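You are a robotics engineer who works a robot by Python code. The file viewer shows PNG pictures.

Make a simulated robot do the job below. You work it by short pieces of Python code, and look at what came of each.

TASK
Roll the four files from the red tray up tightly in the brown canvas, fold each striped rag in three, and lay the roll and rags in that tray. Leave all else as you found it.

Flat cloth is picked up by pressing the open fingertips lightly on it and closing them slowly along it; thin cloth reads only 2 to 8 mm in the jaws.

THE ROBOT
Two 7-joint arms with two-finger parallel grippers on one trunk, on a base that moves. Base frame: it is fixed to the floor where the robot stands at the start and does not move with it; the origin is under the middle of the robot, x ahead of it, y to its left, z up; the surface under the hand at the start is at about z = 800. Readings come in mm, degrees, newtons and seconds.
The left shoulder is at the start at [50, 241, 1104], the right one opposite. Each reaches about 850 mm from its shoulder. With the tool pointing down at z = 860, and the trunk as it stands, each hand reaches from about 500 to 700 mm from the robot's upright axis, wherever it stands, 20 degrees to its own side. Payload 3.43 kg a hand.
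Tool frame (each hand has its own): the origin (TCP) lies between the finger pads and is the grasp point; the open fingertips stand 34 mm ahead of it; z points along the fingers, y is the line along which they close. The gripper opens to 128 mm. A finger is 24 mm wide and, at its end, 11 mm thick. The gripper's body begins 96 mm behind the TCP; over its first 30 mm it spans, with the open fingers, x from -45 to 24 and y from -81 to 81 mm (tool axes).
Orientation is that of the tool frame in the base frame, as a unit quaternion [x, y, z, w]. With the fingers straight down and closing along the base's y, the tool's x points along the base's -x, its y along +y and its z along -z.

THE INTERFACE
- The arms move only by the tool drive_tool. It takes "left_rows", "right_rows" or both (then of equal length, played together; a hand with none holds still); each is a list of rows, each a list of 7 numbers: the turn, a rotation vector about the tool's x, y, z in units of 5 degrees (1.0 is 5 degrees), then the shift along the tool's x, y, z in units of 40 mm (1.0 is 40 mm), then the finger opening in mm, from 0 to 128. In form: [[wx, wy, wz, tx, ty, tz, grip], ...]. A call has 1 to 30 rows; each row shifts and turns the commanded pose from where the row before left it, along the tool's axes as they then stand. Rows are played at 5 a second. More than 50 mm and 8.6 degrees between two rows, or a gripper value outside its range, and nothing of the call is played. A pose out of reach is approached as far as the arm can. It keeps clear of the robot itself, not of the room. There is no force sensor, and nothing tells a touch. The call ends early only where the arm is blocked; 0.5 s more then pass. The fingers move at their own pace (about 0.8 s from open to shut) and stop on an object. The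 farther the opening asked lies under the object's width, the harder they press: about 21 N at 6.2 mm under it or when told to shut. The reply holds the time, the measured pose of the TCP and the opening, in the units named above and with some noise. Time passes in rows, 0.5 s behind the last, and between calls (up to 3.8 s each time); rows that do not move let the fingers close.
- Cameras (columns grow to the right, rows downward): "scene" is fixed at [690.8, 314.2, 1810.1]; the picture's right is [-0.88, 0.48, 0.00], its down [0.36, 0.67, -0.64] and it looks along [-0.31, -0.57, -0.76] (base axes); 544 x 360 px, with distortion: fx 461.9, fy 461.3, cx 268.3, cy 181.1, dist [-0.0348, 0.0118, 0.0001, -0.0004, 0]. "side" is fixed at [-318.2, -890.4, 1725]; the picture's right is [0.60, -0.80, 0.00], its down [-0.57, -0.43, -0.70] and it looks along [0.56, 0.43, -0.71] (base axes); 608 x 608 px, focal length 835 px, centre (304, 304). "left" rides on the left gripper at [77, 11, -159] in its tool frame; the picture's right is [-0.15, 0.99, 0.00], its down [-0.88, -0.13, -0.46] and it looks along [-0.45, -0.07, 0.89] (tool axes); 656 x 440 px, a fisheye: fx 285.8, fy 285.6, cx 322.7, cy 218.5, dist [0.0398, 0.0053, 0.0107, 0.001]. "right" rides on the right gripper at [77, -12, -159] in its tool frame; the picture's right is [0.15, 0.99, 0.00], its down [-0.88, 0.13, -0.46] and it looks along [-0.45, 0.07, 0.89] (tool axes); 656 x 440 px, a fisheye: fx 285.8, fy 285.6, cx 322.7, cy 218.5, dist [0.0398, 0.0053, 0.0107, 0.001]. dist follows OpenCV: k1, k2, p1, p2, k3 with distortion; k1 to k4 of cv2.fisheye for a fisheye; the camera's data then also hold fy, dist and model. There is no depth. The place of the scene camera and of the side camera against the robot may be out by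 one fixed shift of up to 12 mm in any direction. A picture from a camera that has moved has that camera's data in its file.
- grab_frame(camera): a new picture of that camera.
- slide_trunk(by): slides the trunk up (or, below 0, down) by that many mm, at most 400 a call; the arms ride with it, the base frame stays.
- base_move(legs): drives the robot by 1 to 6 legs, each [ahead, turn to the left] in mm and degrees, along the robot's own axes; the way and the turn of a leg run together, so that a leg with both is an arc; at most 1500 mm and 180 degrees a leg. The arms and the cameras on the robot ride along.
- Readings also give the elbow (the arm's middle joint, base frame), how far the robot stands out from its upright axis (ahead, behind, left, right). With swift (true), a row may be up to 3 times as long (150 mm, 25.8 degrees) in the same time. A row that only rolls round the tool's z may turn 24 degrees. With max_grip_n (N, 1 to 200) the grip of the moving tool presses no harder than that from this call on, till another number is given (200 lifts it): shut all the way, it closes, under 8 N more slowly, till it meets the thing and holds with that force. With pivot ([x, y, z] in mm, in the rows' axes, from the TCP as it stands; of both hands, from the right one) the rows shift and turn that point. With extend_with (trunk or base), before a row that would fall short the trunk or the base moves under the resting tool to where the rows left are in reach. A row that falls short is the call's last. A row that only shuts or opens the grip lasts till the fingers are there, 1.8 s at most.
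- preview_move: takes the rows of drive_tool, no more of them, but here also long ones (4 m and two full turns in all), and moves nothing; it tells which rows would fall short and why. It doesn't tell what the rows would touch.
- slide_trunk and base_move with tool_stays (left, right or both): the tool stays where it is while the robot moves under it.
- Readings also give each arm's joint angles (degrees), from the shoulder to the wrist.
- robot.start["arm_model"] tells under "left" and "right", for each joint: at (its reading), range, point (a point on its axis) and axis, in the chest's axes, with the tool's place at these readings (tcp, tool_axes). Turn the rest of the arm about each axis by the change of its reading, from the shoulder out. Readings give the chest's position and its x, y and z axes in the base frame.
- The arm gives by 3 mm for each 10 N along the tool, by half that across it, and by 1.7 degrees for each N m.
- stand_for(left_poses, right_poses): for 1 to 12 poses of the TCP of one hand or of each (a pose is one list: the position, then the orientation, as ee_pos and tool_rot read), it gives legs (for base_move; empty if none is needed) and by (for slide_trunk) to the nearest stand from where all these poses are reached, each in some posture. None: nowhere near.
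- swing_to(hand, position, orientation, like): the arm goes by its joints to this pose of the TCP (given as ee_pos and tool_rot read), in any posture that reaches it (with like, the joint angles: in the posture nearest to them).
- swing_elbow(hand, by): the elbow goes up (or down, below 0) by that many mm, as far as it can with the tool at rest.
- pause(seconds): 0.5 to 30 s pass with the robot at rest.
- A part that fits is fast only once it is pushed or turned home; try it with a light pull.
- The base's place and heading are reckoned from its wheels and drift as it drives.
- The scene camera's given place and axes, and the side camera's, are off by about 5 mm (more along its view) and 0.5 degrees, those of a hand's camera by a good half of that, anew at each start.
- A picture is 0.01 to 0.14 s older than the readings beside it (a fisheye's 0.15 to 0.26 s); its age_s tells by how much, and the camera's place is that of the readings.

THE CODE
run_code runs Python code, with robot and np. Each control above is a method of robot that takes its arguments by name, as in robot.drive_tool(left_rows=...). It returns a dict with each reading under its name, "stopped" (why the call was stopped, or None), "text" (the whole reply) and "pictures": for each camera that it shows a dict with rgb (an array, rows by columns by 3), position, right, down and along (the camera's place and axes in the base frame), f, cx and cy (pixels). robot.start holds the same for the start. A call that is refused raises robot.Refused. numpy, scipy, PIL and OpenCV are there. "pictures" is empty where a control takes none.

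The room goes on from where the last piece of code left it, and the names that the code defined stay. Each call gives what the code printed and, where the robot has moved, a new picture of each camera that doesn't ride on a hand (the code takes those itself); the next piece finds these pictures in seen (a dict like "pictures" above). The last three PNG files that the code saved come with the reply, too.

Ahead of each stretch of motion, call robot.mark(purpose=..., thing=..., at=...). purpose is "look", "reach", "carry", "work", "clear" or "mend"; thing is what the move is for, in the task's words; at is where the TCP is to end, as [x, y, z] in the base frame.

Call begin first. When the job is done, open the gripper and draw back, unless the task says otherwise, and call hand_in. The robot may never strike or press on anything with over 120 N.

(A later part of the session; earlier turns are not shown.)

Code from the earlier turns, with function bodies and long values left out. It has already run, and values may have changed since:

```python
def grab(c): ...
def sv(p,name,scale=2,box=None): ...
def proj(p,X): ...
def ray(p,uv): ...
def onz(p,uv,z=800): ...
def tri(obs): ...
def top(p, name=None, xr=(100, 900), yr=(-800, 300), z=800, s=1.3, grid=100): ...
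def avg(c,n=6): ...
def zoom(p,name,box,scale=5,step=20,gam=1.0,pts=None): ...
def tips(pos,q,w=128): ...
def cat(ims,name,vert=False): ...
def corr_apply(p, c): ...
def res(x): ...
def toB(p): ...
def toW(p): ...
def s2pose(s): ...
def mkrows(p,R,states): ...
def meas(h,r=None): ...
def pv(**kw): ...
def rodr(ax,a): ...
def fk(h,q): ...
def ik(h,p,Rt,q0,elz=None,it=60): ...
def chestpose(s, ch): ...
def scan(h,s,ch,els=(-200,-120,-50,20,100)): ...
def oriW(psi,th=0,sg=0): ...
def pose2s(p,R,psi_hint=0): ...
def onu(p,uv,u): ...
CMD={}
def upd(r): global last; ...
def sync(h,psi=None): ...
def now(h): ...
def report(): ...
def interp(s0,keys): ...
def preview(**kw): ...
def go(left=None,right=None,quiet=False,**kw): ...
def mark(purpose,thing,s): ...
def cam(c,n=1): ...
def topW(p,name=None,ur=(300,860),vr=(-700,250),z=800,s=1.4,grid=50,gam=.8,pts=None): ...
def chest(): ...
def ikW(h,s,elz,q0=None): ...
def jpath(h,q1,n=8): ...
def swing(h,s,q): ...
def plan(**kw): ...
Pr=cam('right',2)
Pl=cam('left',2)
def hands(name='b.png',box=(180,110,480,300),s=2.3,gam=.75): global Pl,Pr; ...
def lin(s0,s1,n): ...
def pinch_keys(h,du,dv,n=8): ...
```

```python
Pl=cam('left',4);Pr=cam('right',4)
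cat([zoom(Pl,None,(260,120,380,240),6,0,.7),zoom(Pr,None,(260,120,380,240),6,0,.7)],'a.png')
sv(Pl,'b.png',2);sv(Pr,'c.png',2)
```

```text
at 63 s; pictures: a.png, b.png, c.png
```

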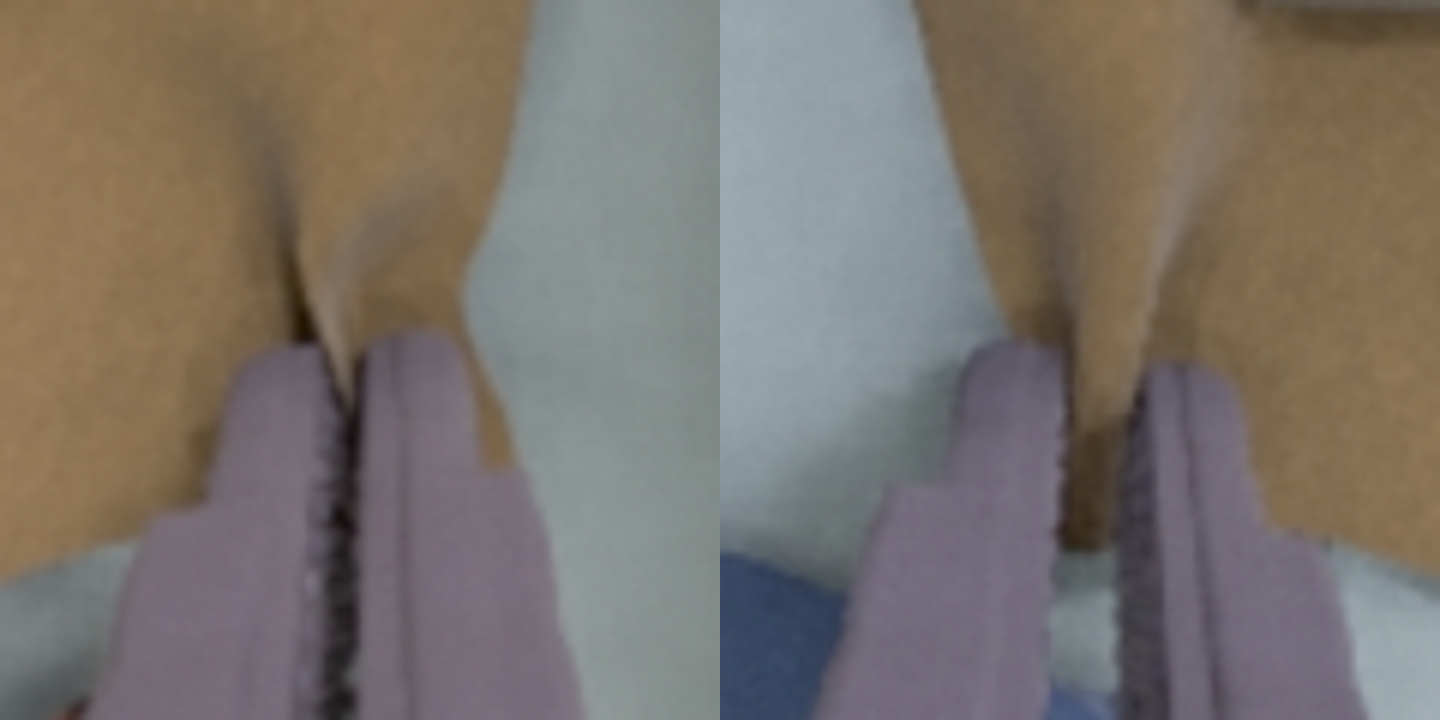

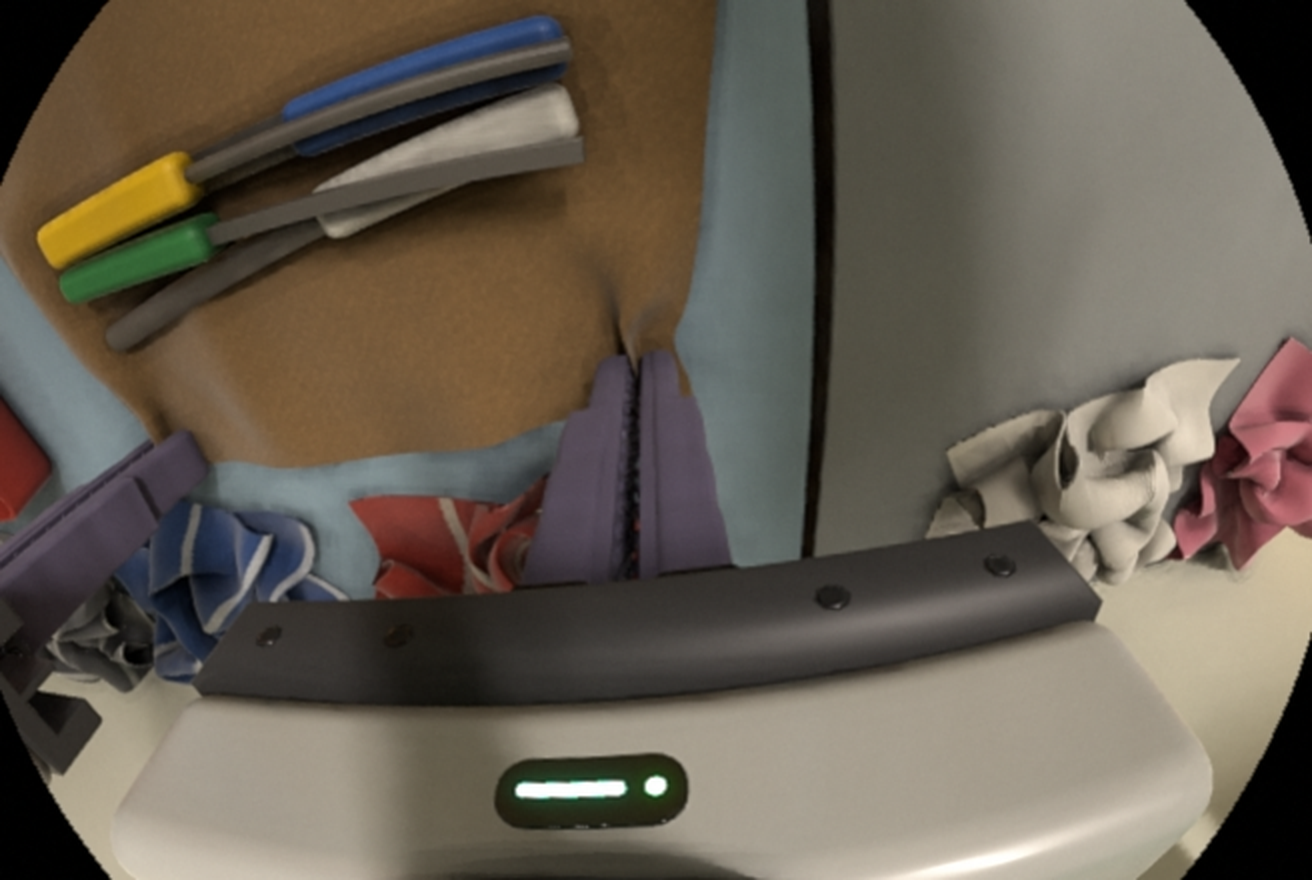

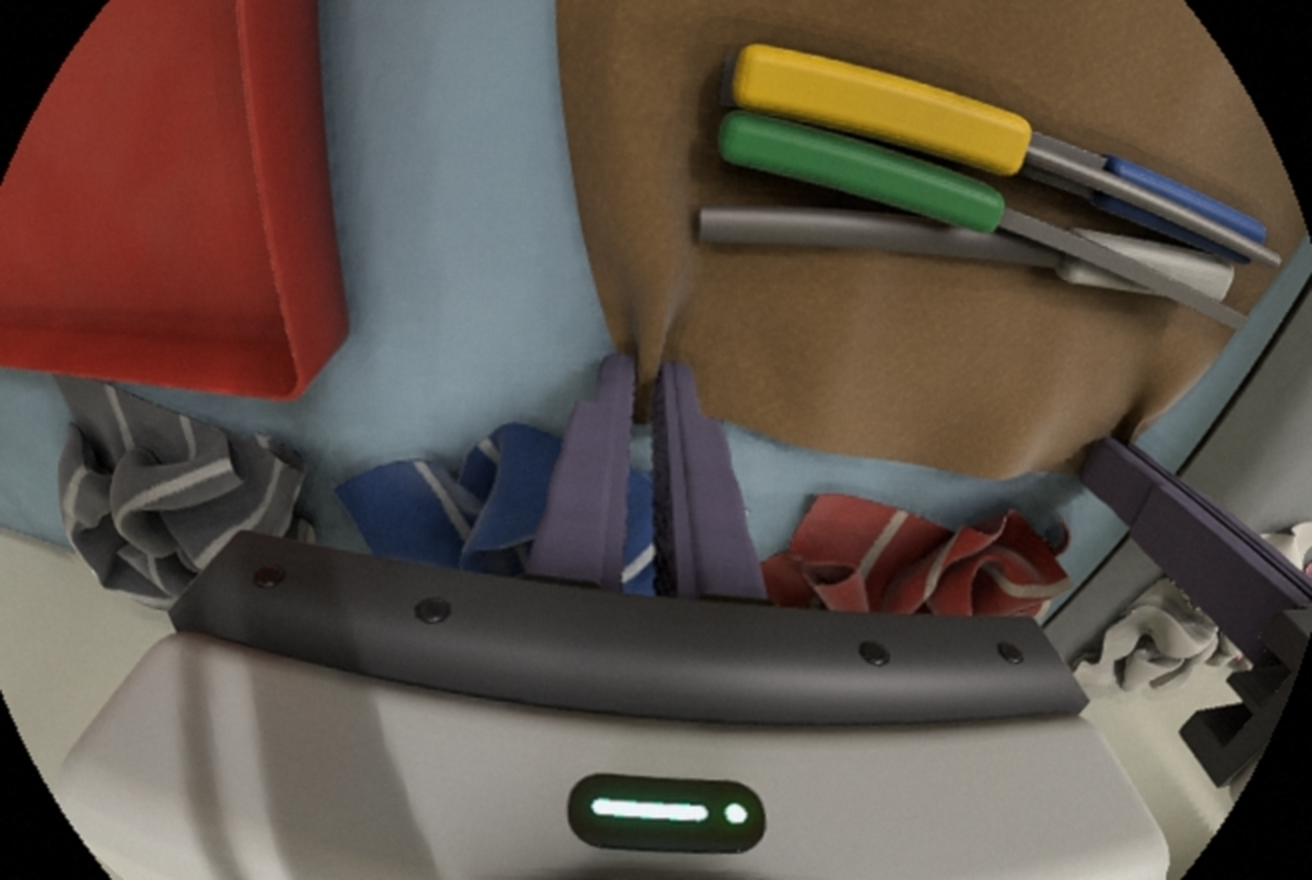

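```python
mark('work','brown canvas, first turn over the files',[500,-20,815,180,45,0])
go(left=[(3,[616,89,836,180,18,0]),(3,[588,91,861,180,25,0]),(3,[552,92,870,180,32,0]),(1,[])],
   right=[(3,[616,-133,836,180,18,0]),(3,[588,-135,861,180,25,0]),(3,[552,-136,870,180,32,0]),(1,[])])
Pl=cam('left',2);Pr=cam('right',2)
sv(Pl,'b.png',2);sv(Pr,'c.png',2)
```

```text
left now [552.3  91.8 869.3 179.9  32.   -0.1   3.2] err [ 0.3 -0.2 -0.7 -0.1  0.  -0.1  3.2] q [ 102   30 -104  119 -118   79  -86] el [ 379.  386. 1157.]
right now [ 551.7 -135.9  869.6  180.    31.9    0.2    8.2] err [-0.3  0.1 -0.4  0.  -0.1  0.2  8.2] q [  88   43  -89  124 -123   86  -98] el [ 344. -430. 1098.]
t 65.7 stopped None chest z 1105.8
at 66 s; pictures: scene, side, b.png, c.png
```

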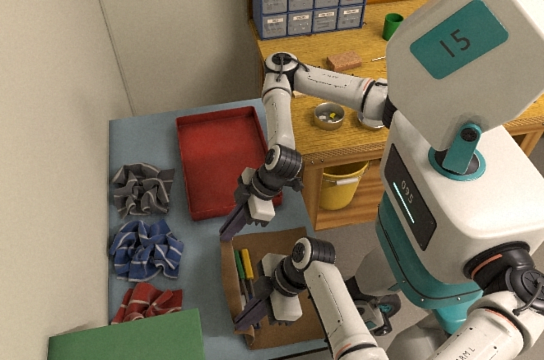

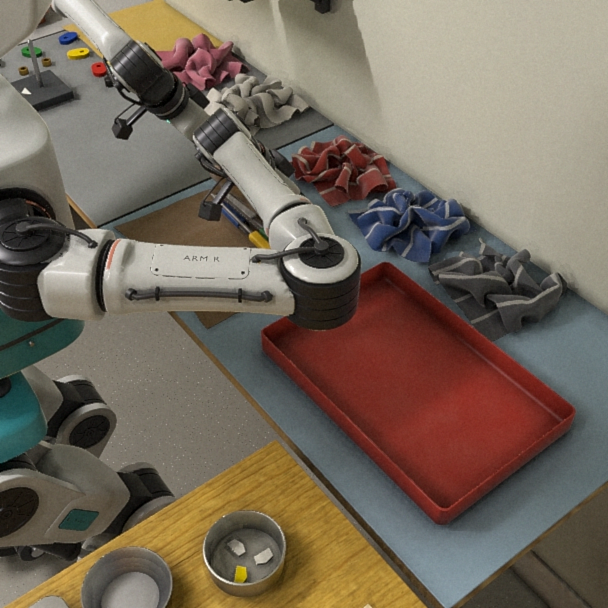

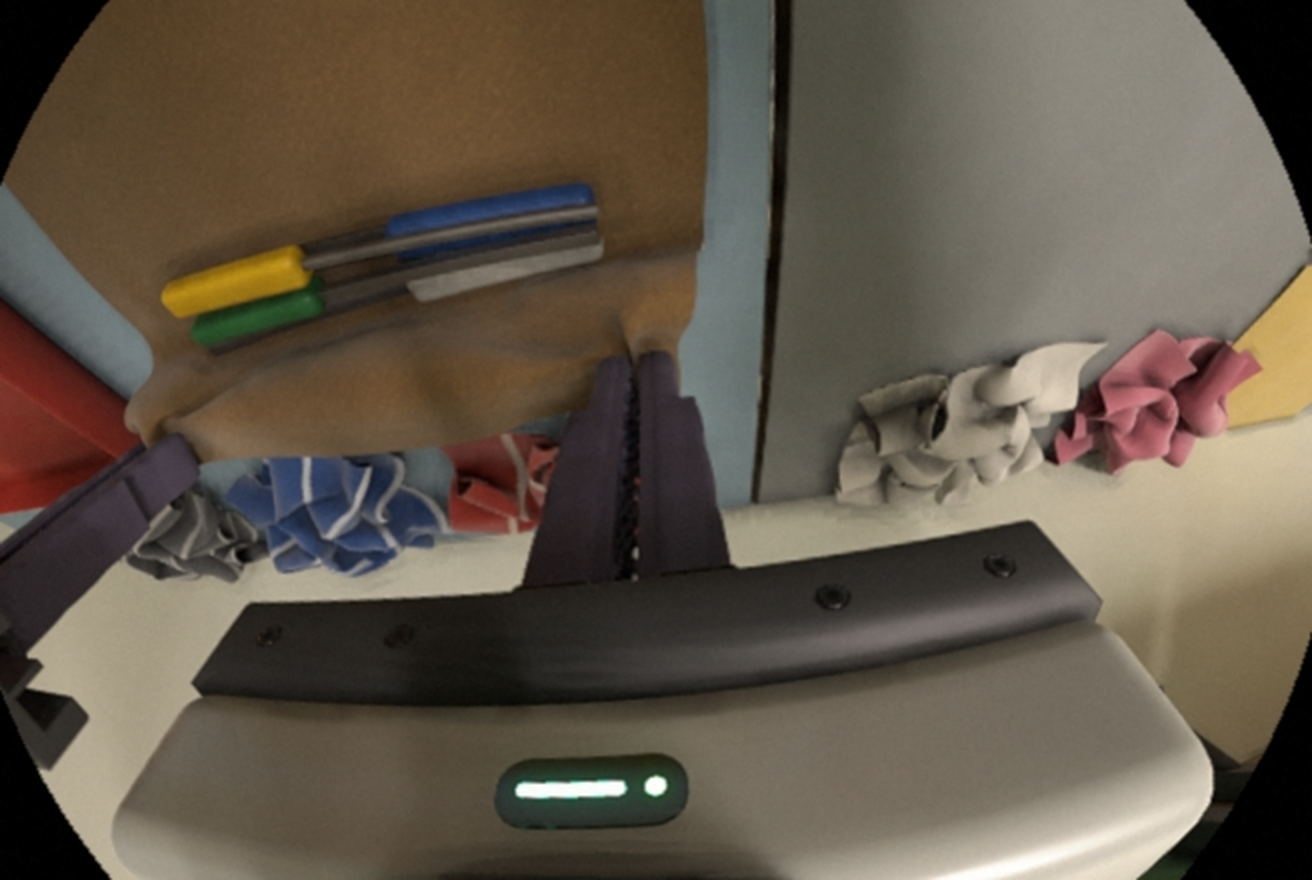

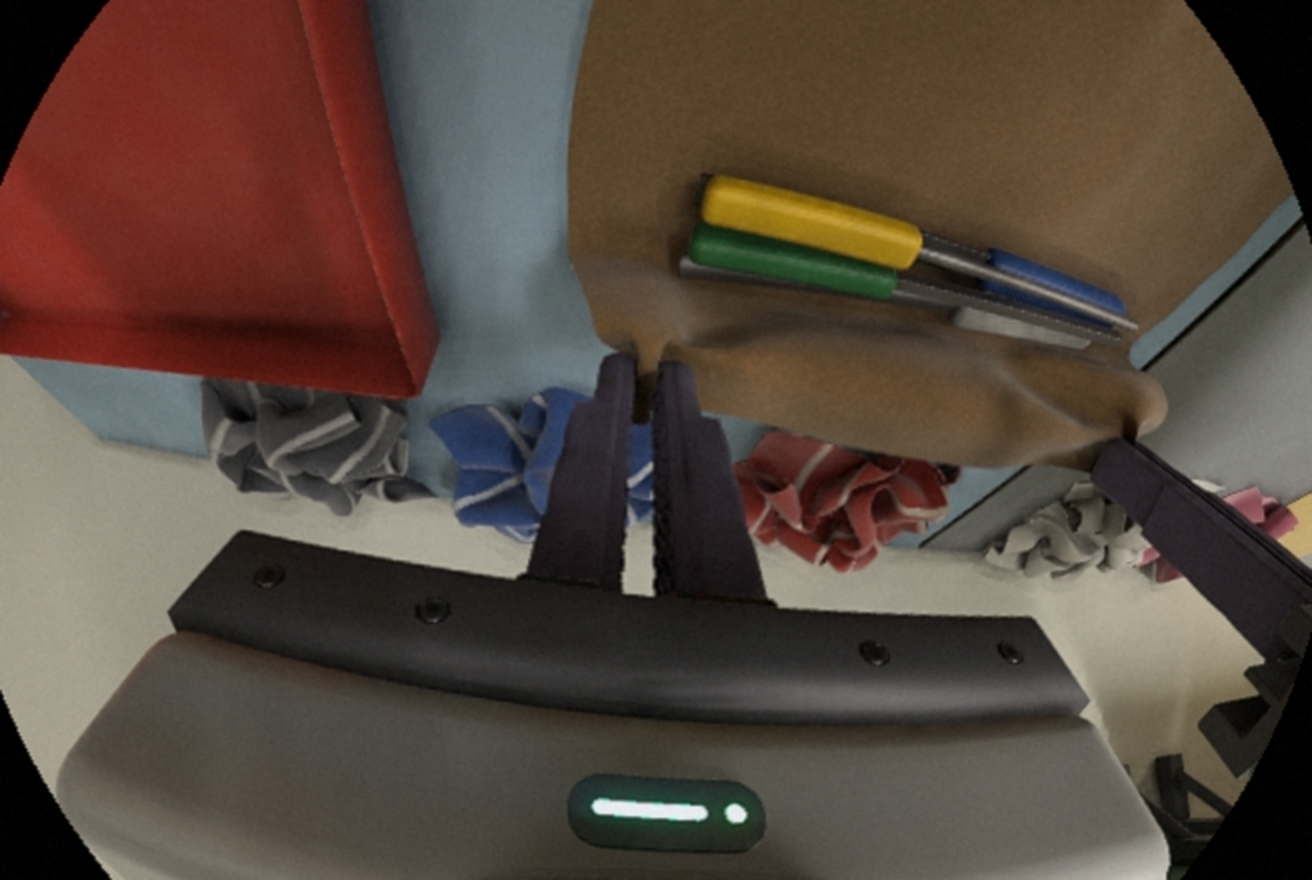

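```python
Ps=cam('scene',6)
zoom(Ps,'a.png',(195,215,335,360),8,0,.65)
cat([topW(Pl,None,ur=(480,640),vr=(-190,150),z=815,s=3.6,grid=20),topW(Pr,None,ur=(480,640),vr=(-190,150),z=815,s=3.6,grid=20)],'b.png',True)
```

```text
at 66 s; pictures: a.png, b.png
```

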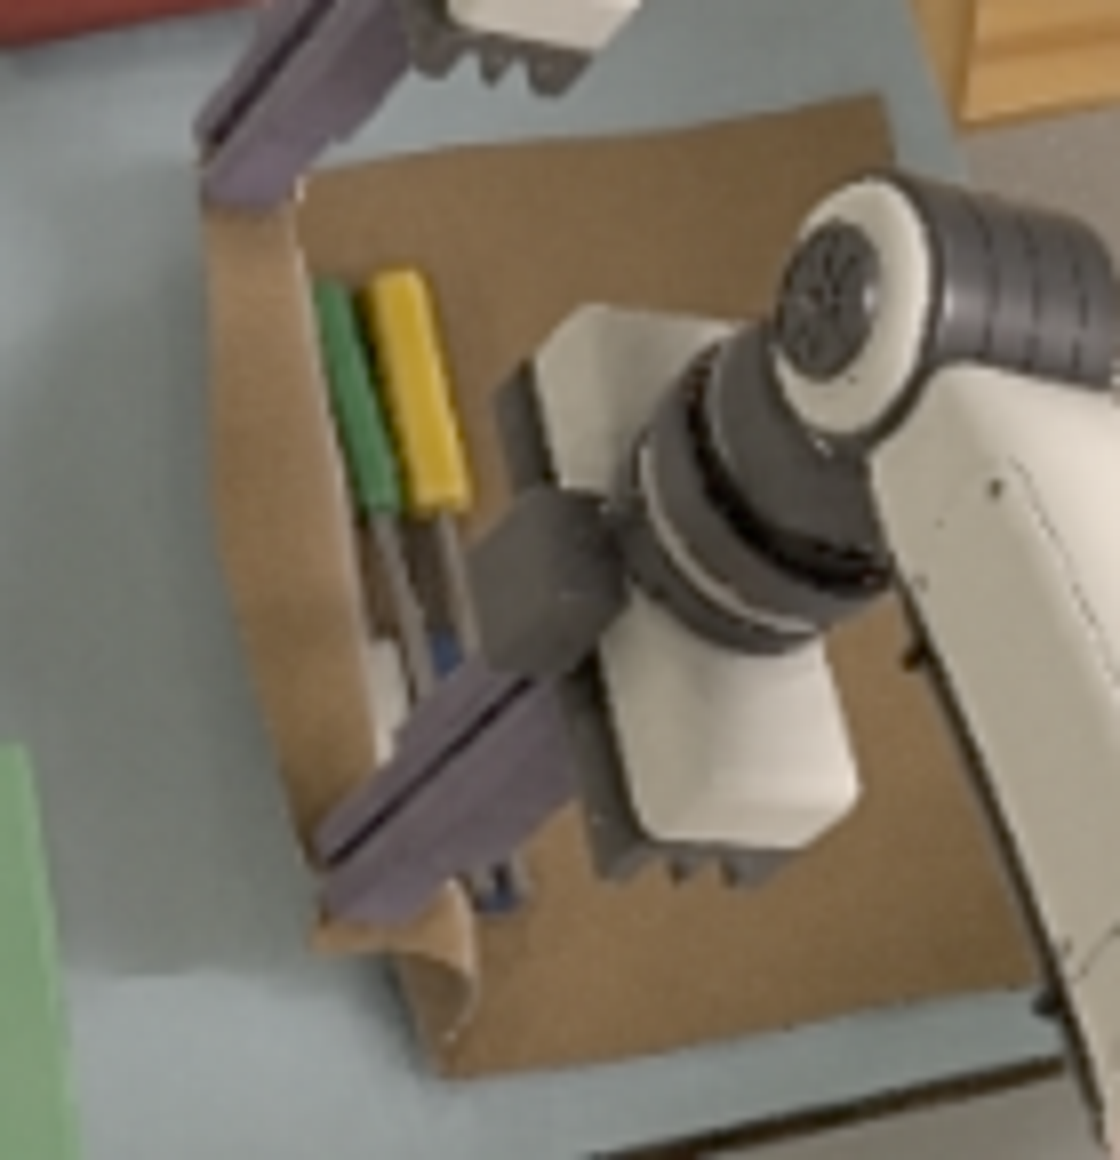

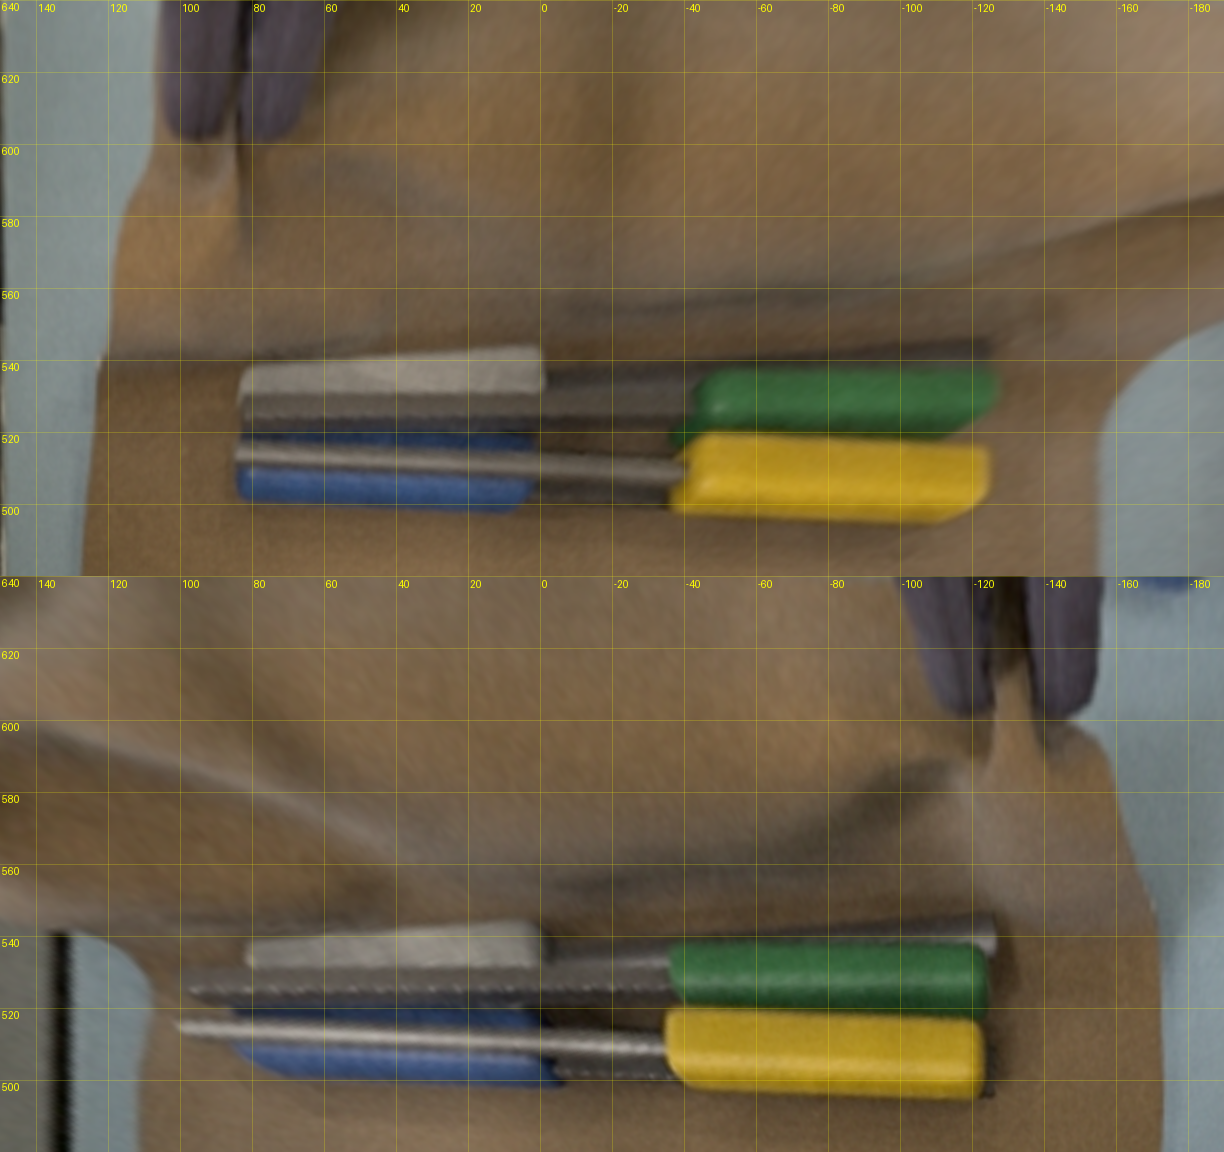

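```python
cat([topW(Ps,None,ur=(300,600),vr=(-200,160),z=801,s=2,grid=20),topW(Pr,None,ur=(300,600),vr=(-200,160),z=801,s=2,grid=20)],'a.png')
zoom(cam('side',4),'b.png',(90,150,330,340),5,0,.7)
```

```text
at 66 s; pictures: a.png, b.png
```

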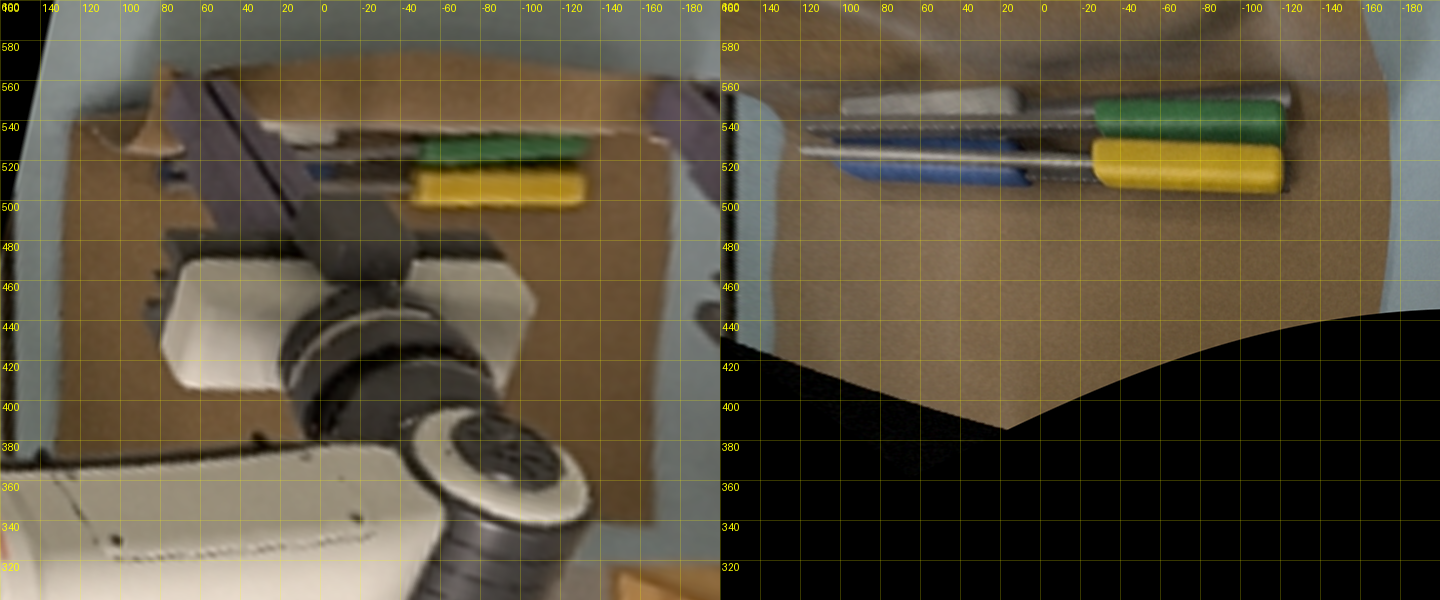

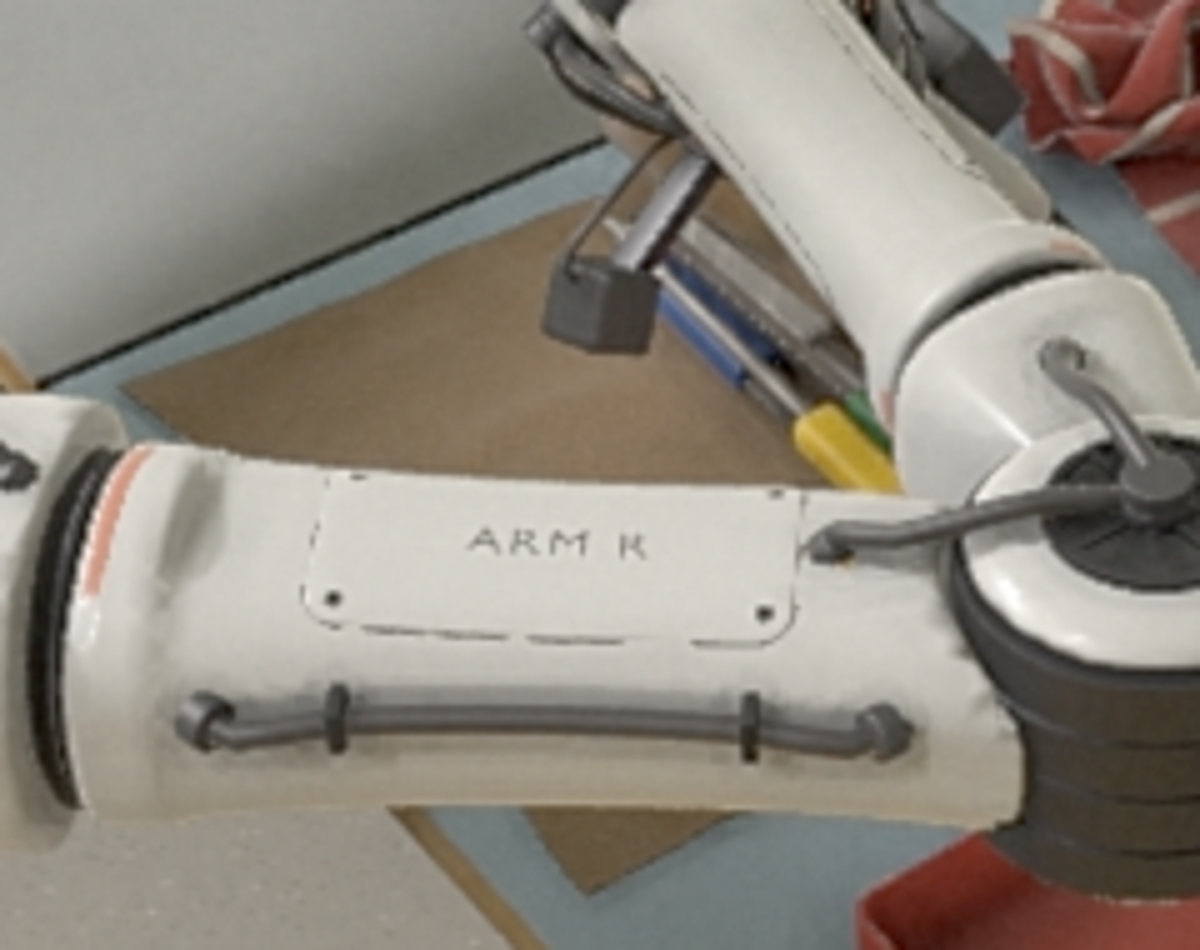

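```python
go(left=[(3,[526,92,863,180,42,0]),(3,[504,92,842,180,47,0]),(1,[])],
   right=[(3,[526,-136,863,180,42,0]),(3,[504,-136,842,180,47,0]),(1,[])])
Pl=cam('left',2);Pr=cam('right',2)
sv(Pl,'b.png',2);sv(Pr,'c.png',2)
zoom(cam('scene',5),'a.png',(195,215,335,360),8,0,.65)
```

```text
left now [504.1  91.4 841.6 180.2  47.1  -0.1   3.2] err [ 0.1 -0.6 -0.4  0.2  0.1 -0.1  3.2] q [  97   24 -114  136 -144   92  -61] el [ 394.  361. 1129.]
right now [ 502.9 -135.4  841.6  179.9   46.7    0.1    8.2] err [-1.1  0.6 -0.4 -0.1 -0.3  0.1  8.2] q [  81   44 -102  142 -154   93  -79] el [ 338. -433. 1063.]
t 67.8 stopped None chest z 1103.1
at 68 s; pictures: scene, side, b.png, c.png, a.png
```

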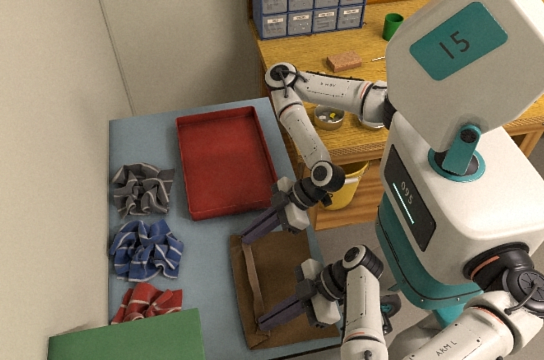

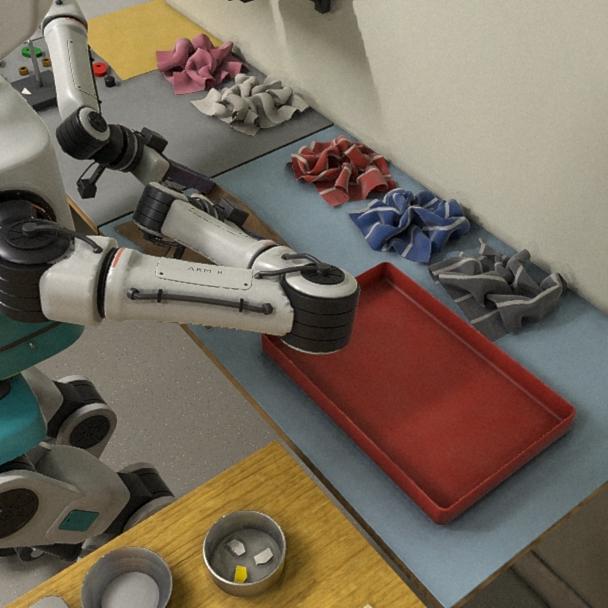

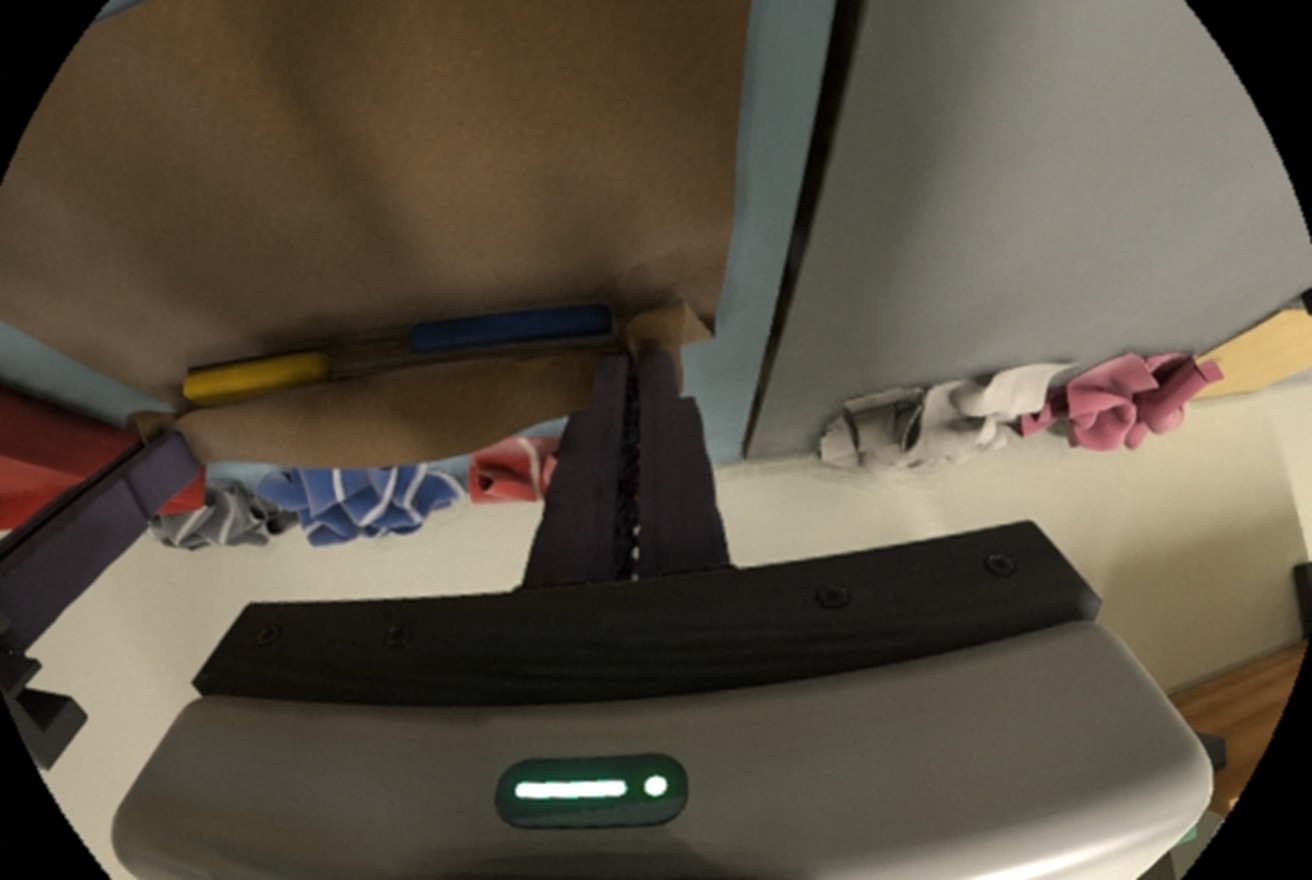

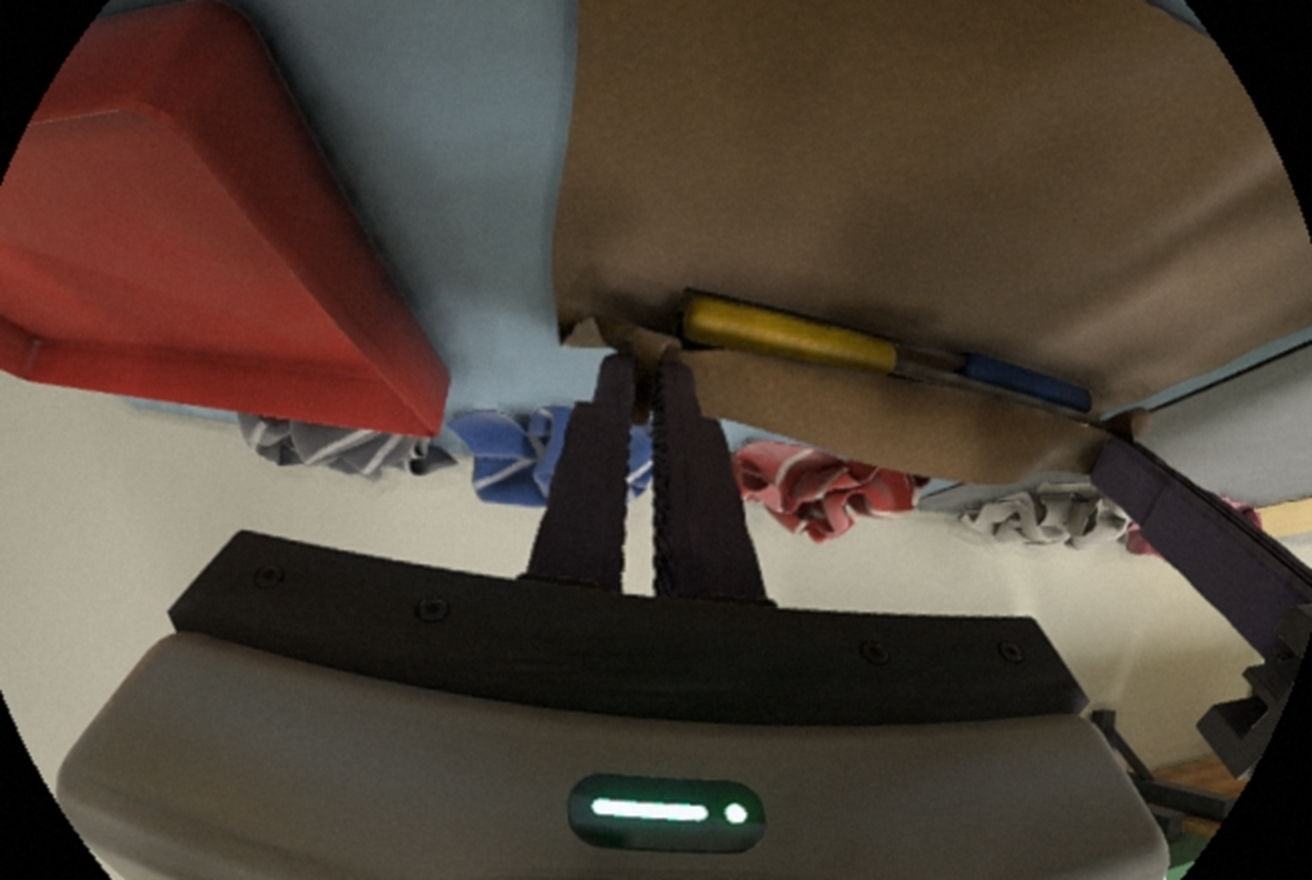

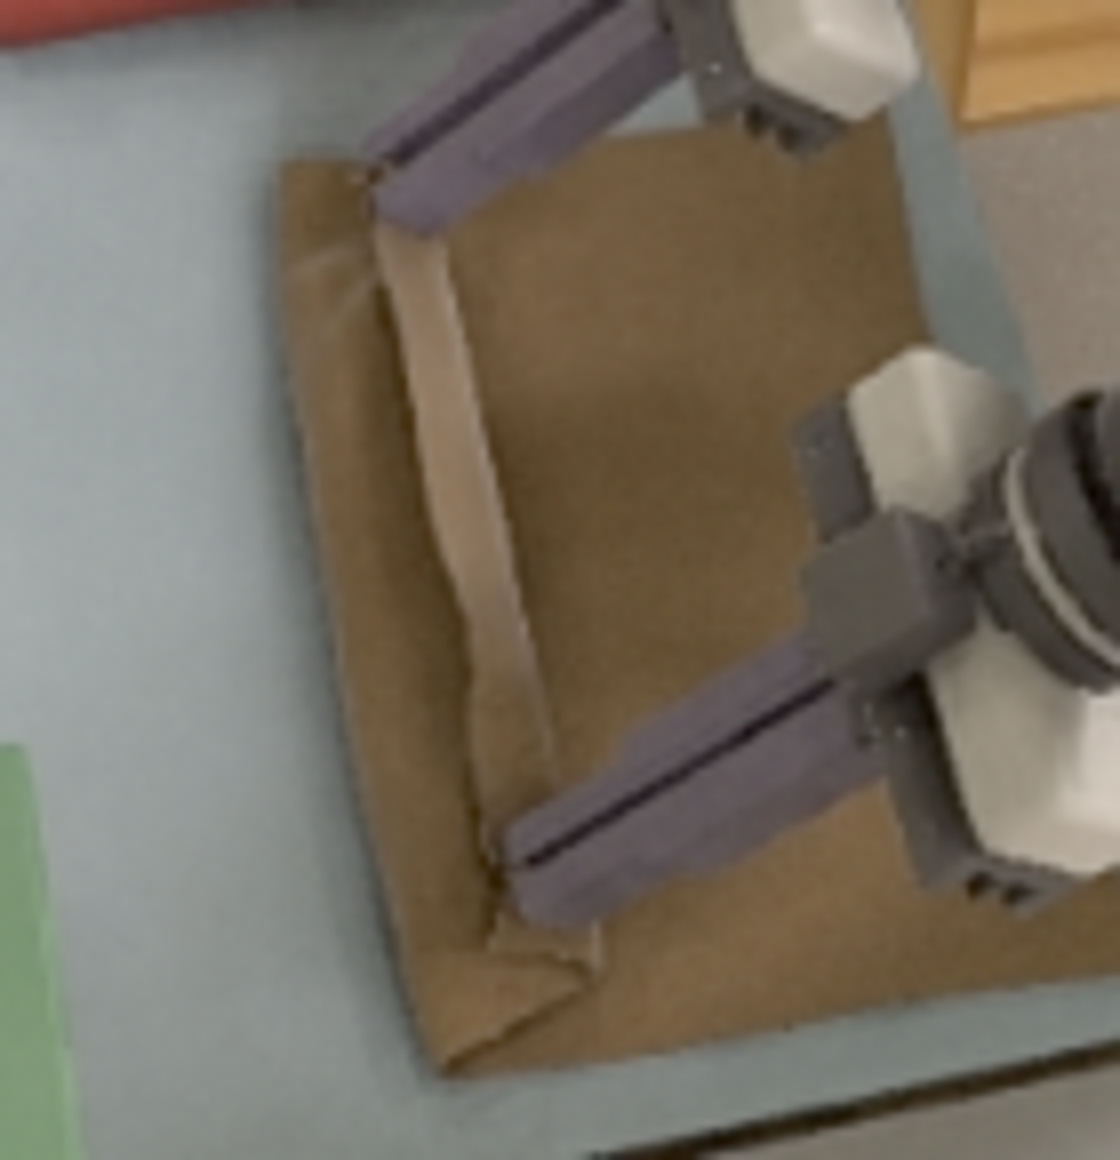

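```python
L=[(2,[504,92,842,180,47,0,26]),(1,[]),(4,[499,92,885,184,32,0,40]),(12,[515,52,880,270,5,-20,70]),(1,[])]
R=[(2,[504,-136,842,180,47,0,26]),(1,[]),(4,[499,-136,885,176,32,0,40]),(12,[515,-86,880,90,5,20,70]),(1,[])]
preview(left=L,right=R)
mark('reach','bundle in the brown canvas',[518,-17,808,90,0,20])
go(left=L,right=R)
Pl=cam('left',2);Pr=cam('right',2)
sv(Pl,'b.png',2);sv(Pr,'c.png',2)
zoom(cam('scene',5),'a.png',(195,215,335,360),8,0,.65)
```

```text
stretched 1.35
27 rows: ['every row is in reach']
stretched 1.35
left now [515.2  51.4 879.3 270.    4.8 -20.2  70.2] err [ 0.2 -0.6 -0.7 -0.  -0.2 -0.2  0.2] q [ 91  36 -86 105 -85  74 -22] el [ 366.  416. 1109.]
right now [514.3 -85.6 879.4  90.1   5.1  20.   70. ] err [-0.7  0.4 -0.6  0.1  0.1 -0.   0. ] q [ 81  43 -73 108 -89  82 -28] el [ 341. -431. 1070.]
t 80.0 stopped None chest z 1102.8
at 80 s; pictures: scene, side, b.png, c.png, a.png
```

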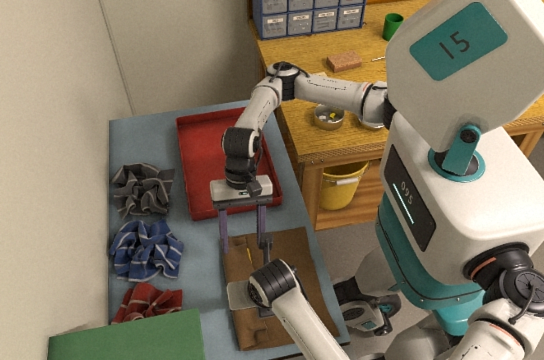

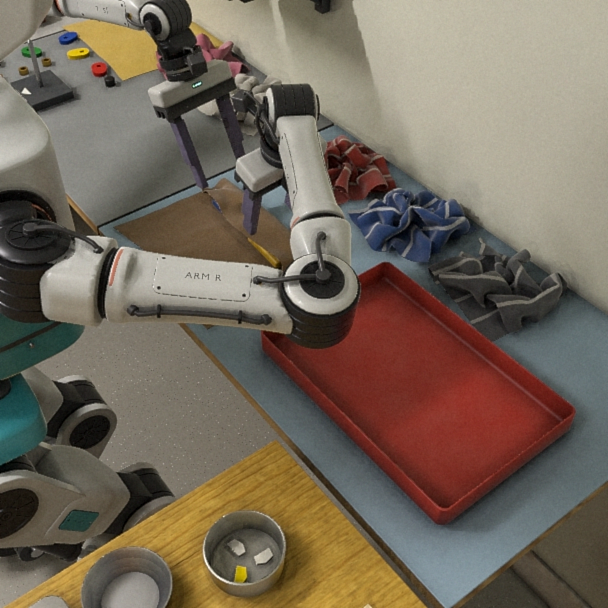

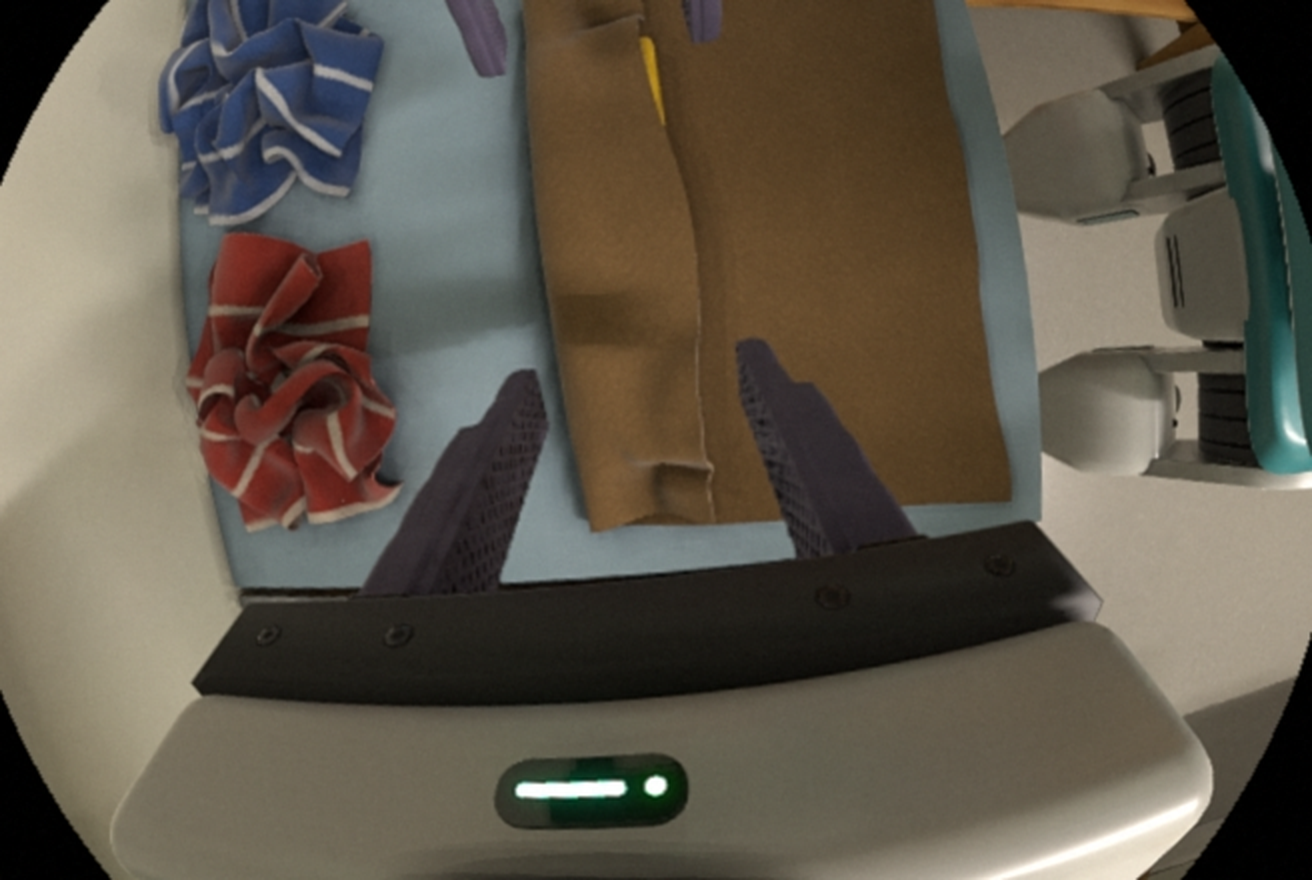

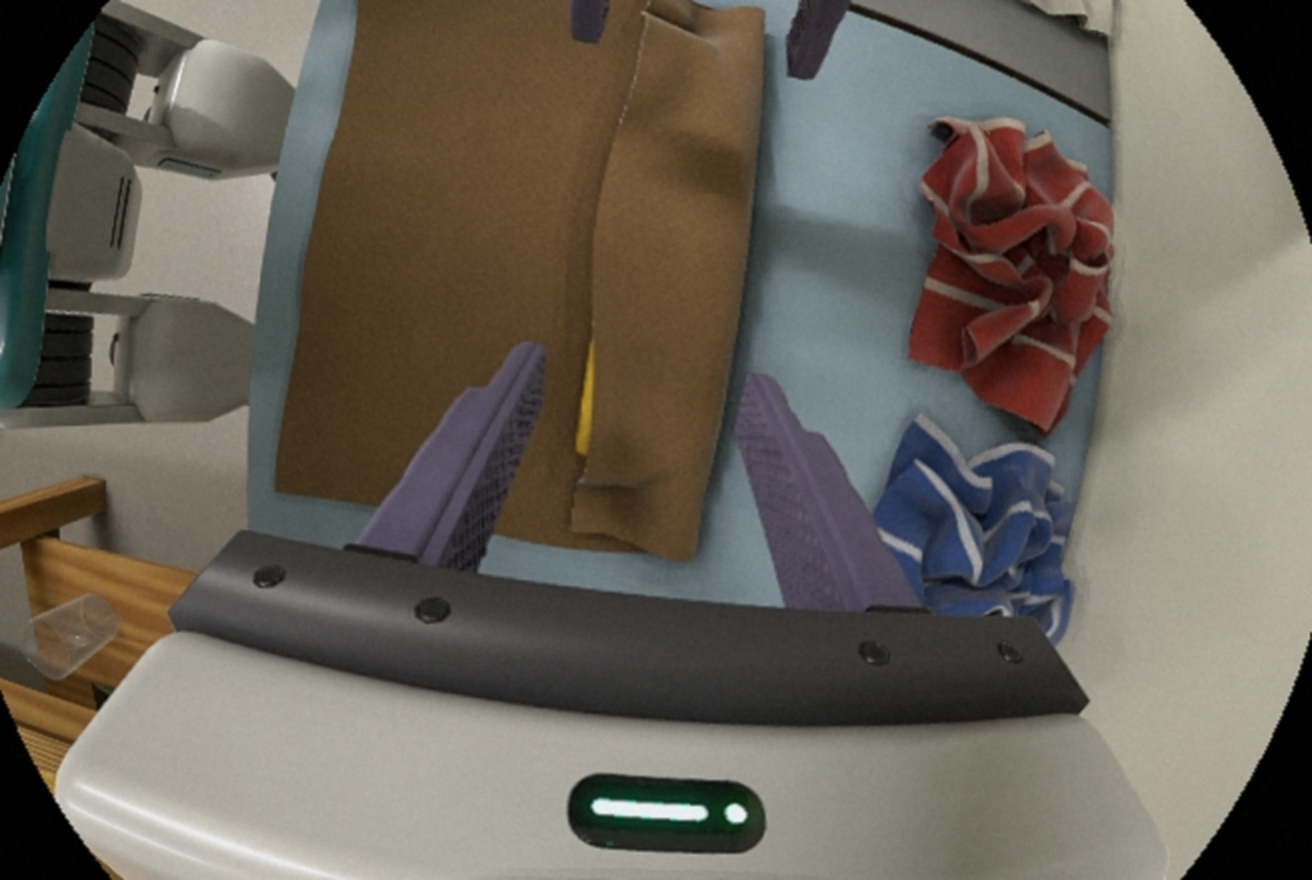

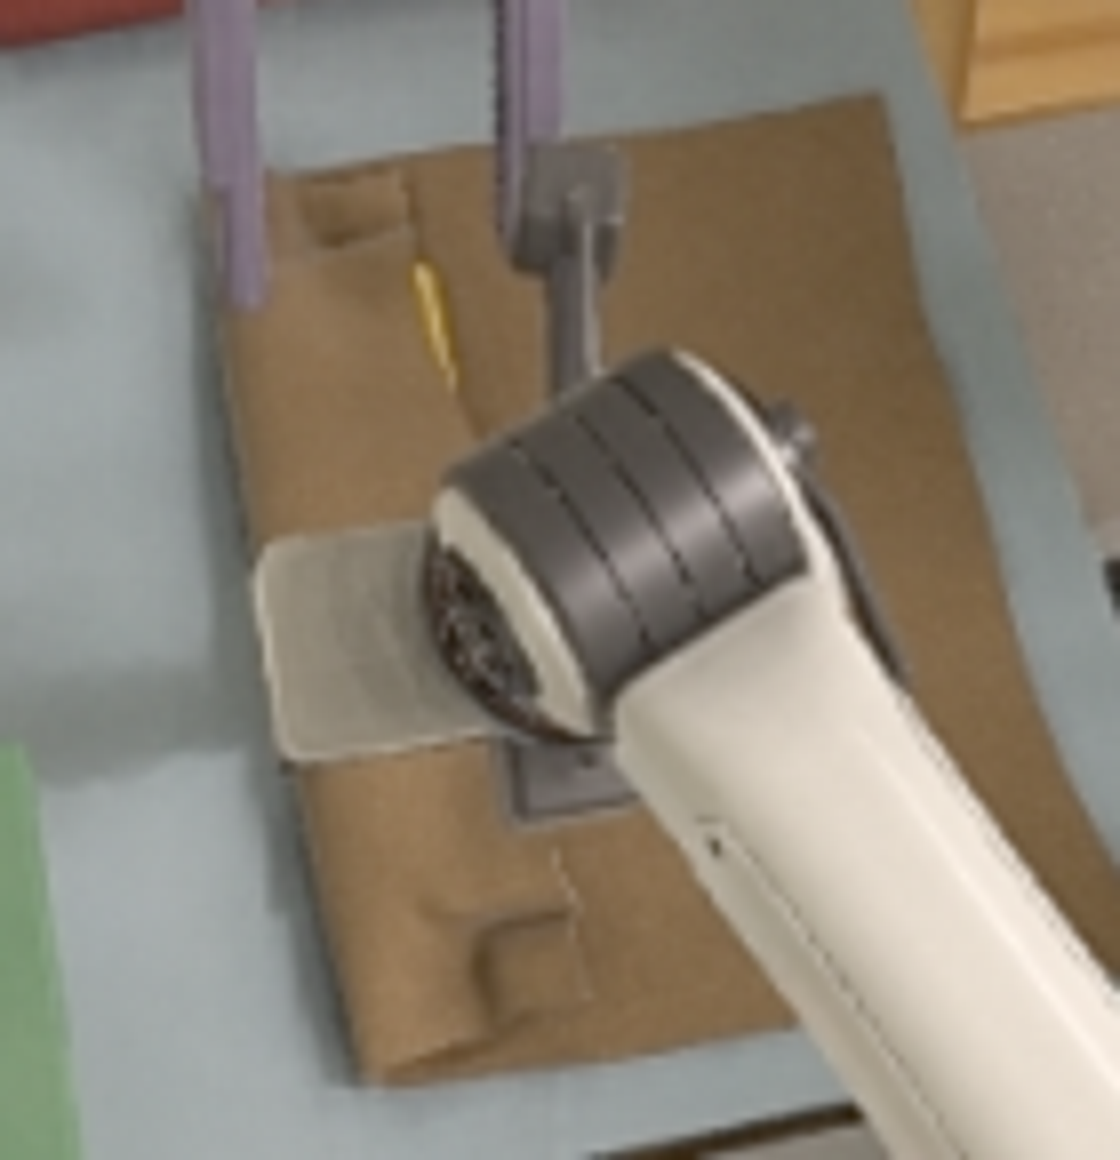

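```python
Pl=cam('left',4);Pr=cam('right',4)
print(toW(Pl['position']),toW(Pr['position']))
cat([topW(Pl,None,ur=(460,600),vr=(-200,160),z=820,s=3.6,grid=20,gam=.7),topW(Pr,None,ur=(460,600),vr=(-200,160),z=820,s=3.6,grid=20,gam=.7)],'b.png',True)
zoom(cam('side',6),'a.png',(170,160,310,290),9,0,.65)
```

```text
[ 484.336   47.608 1083.275] [ 485.538  -78.656 1082.934]
at 80 s; pictures: b.png, a.png
```

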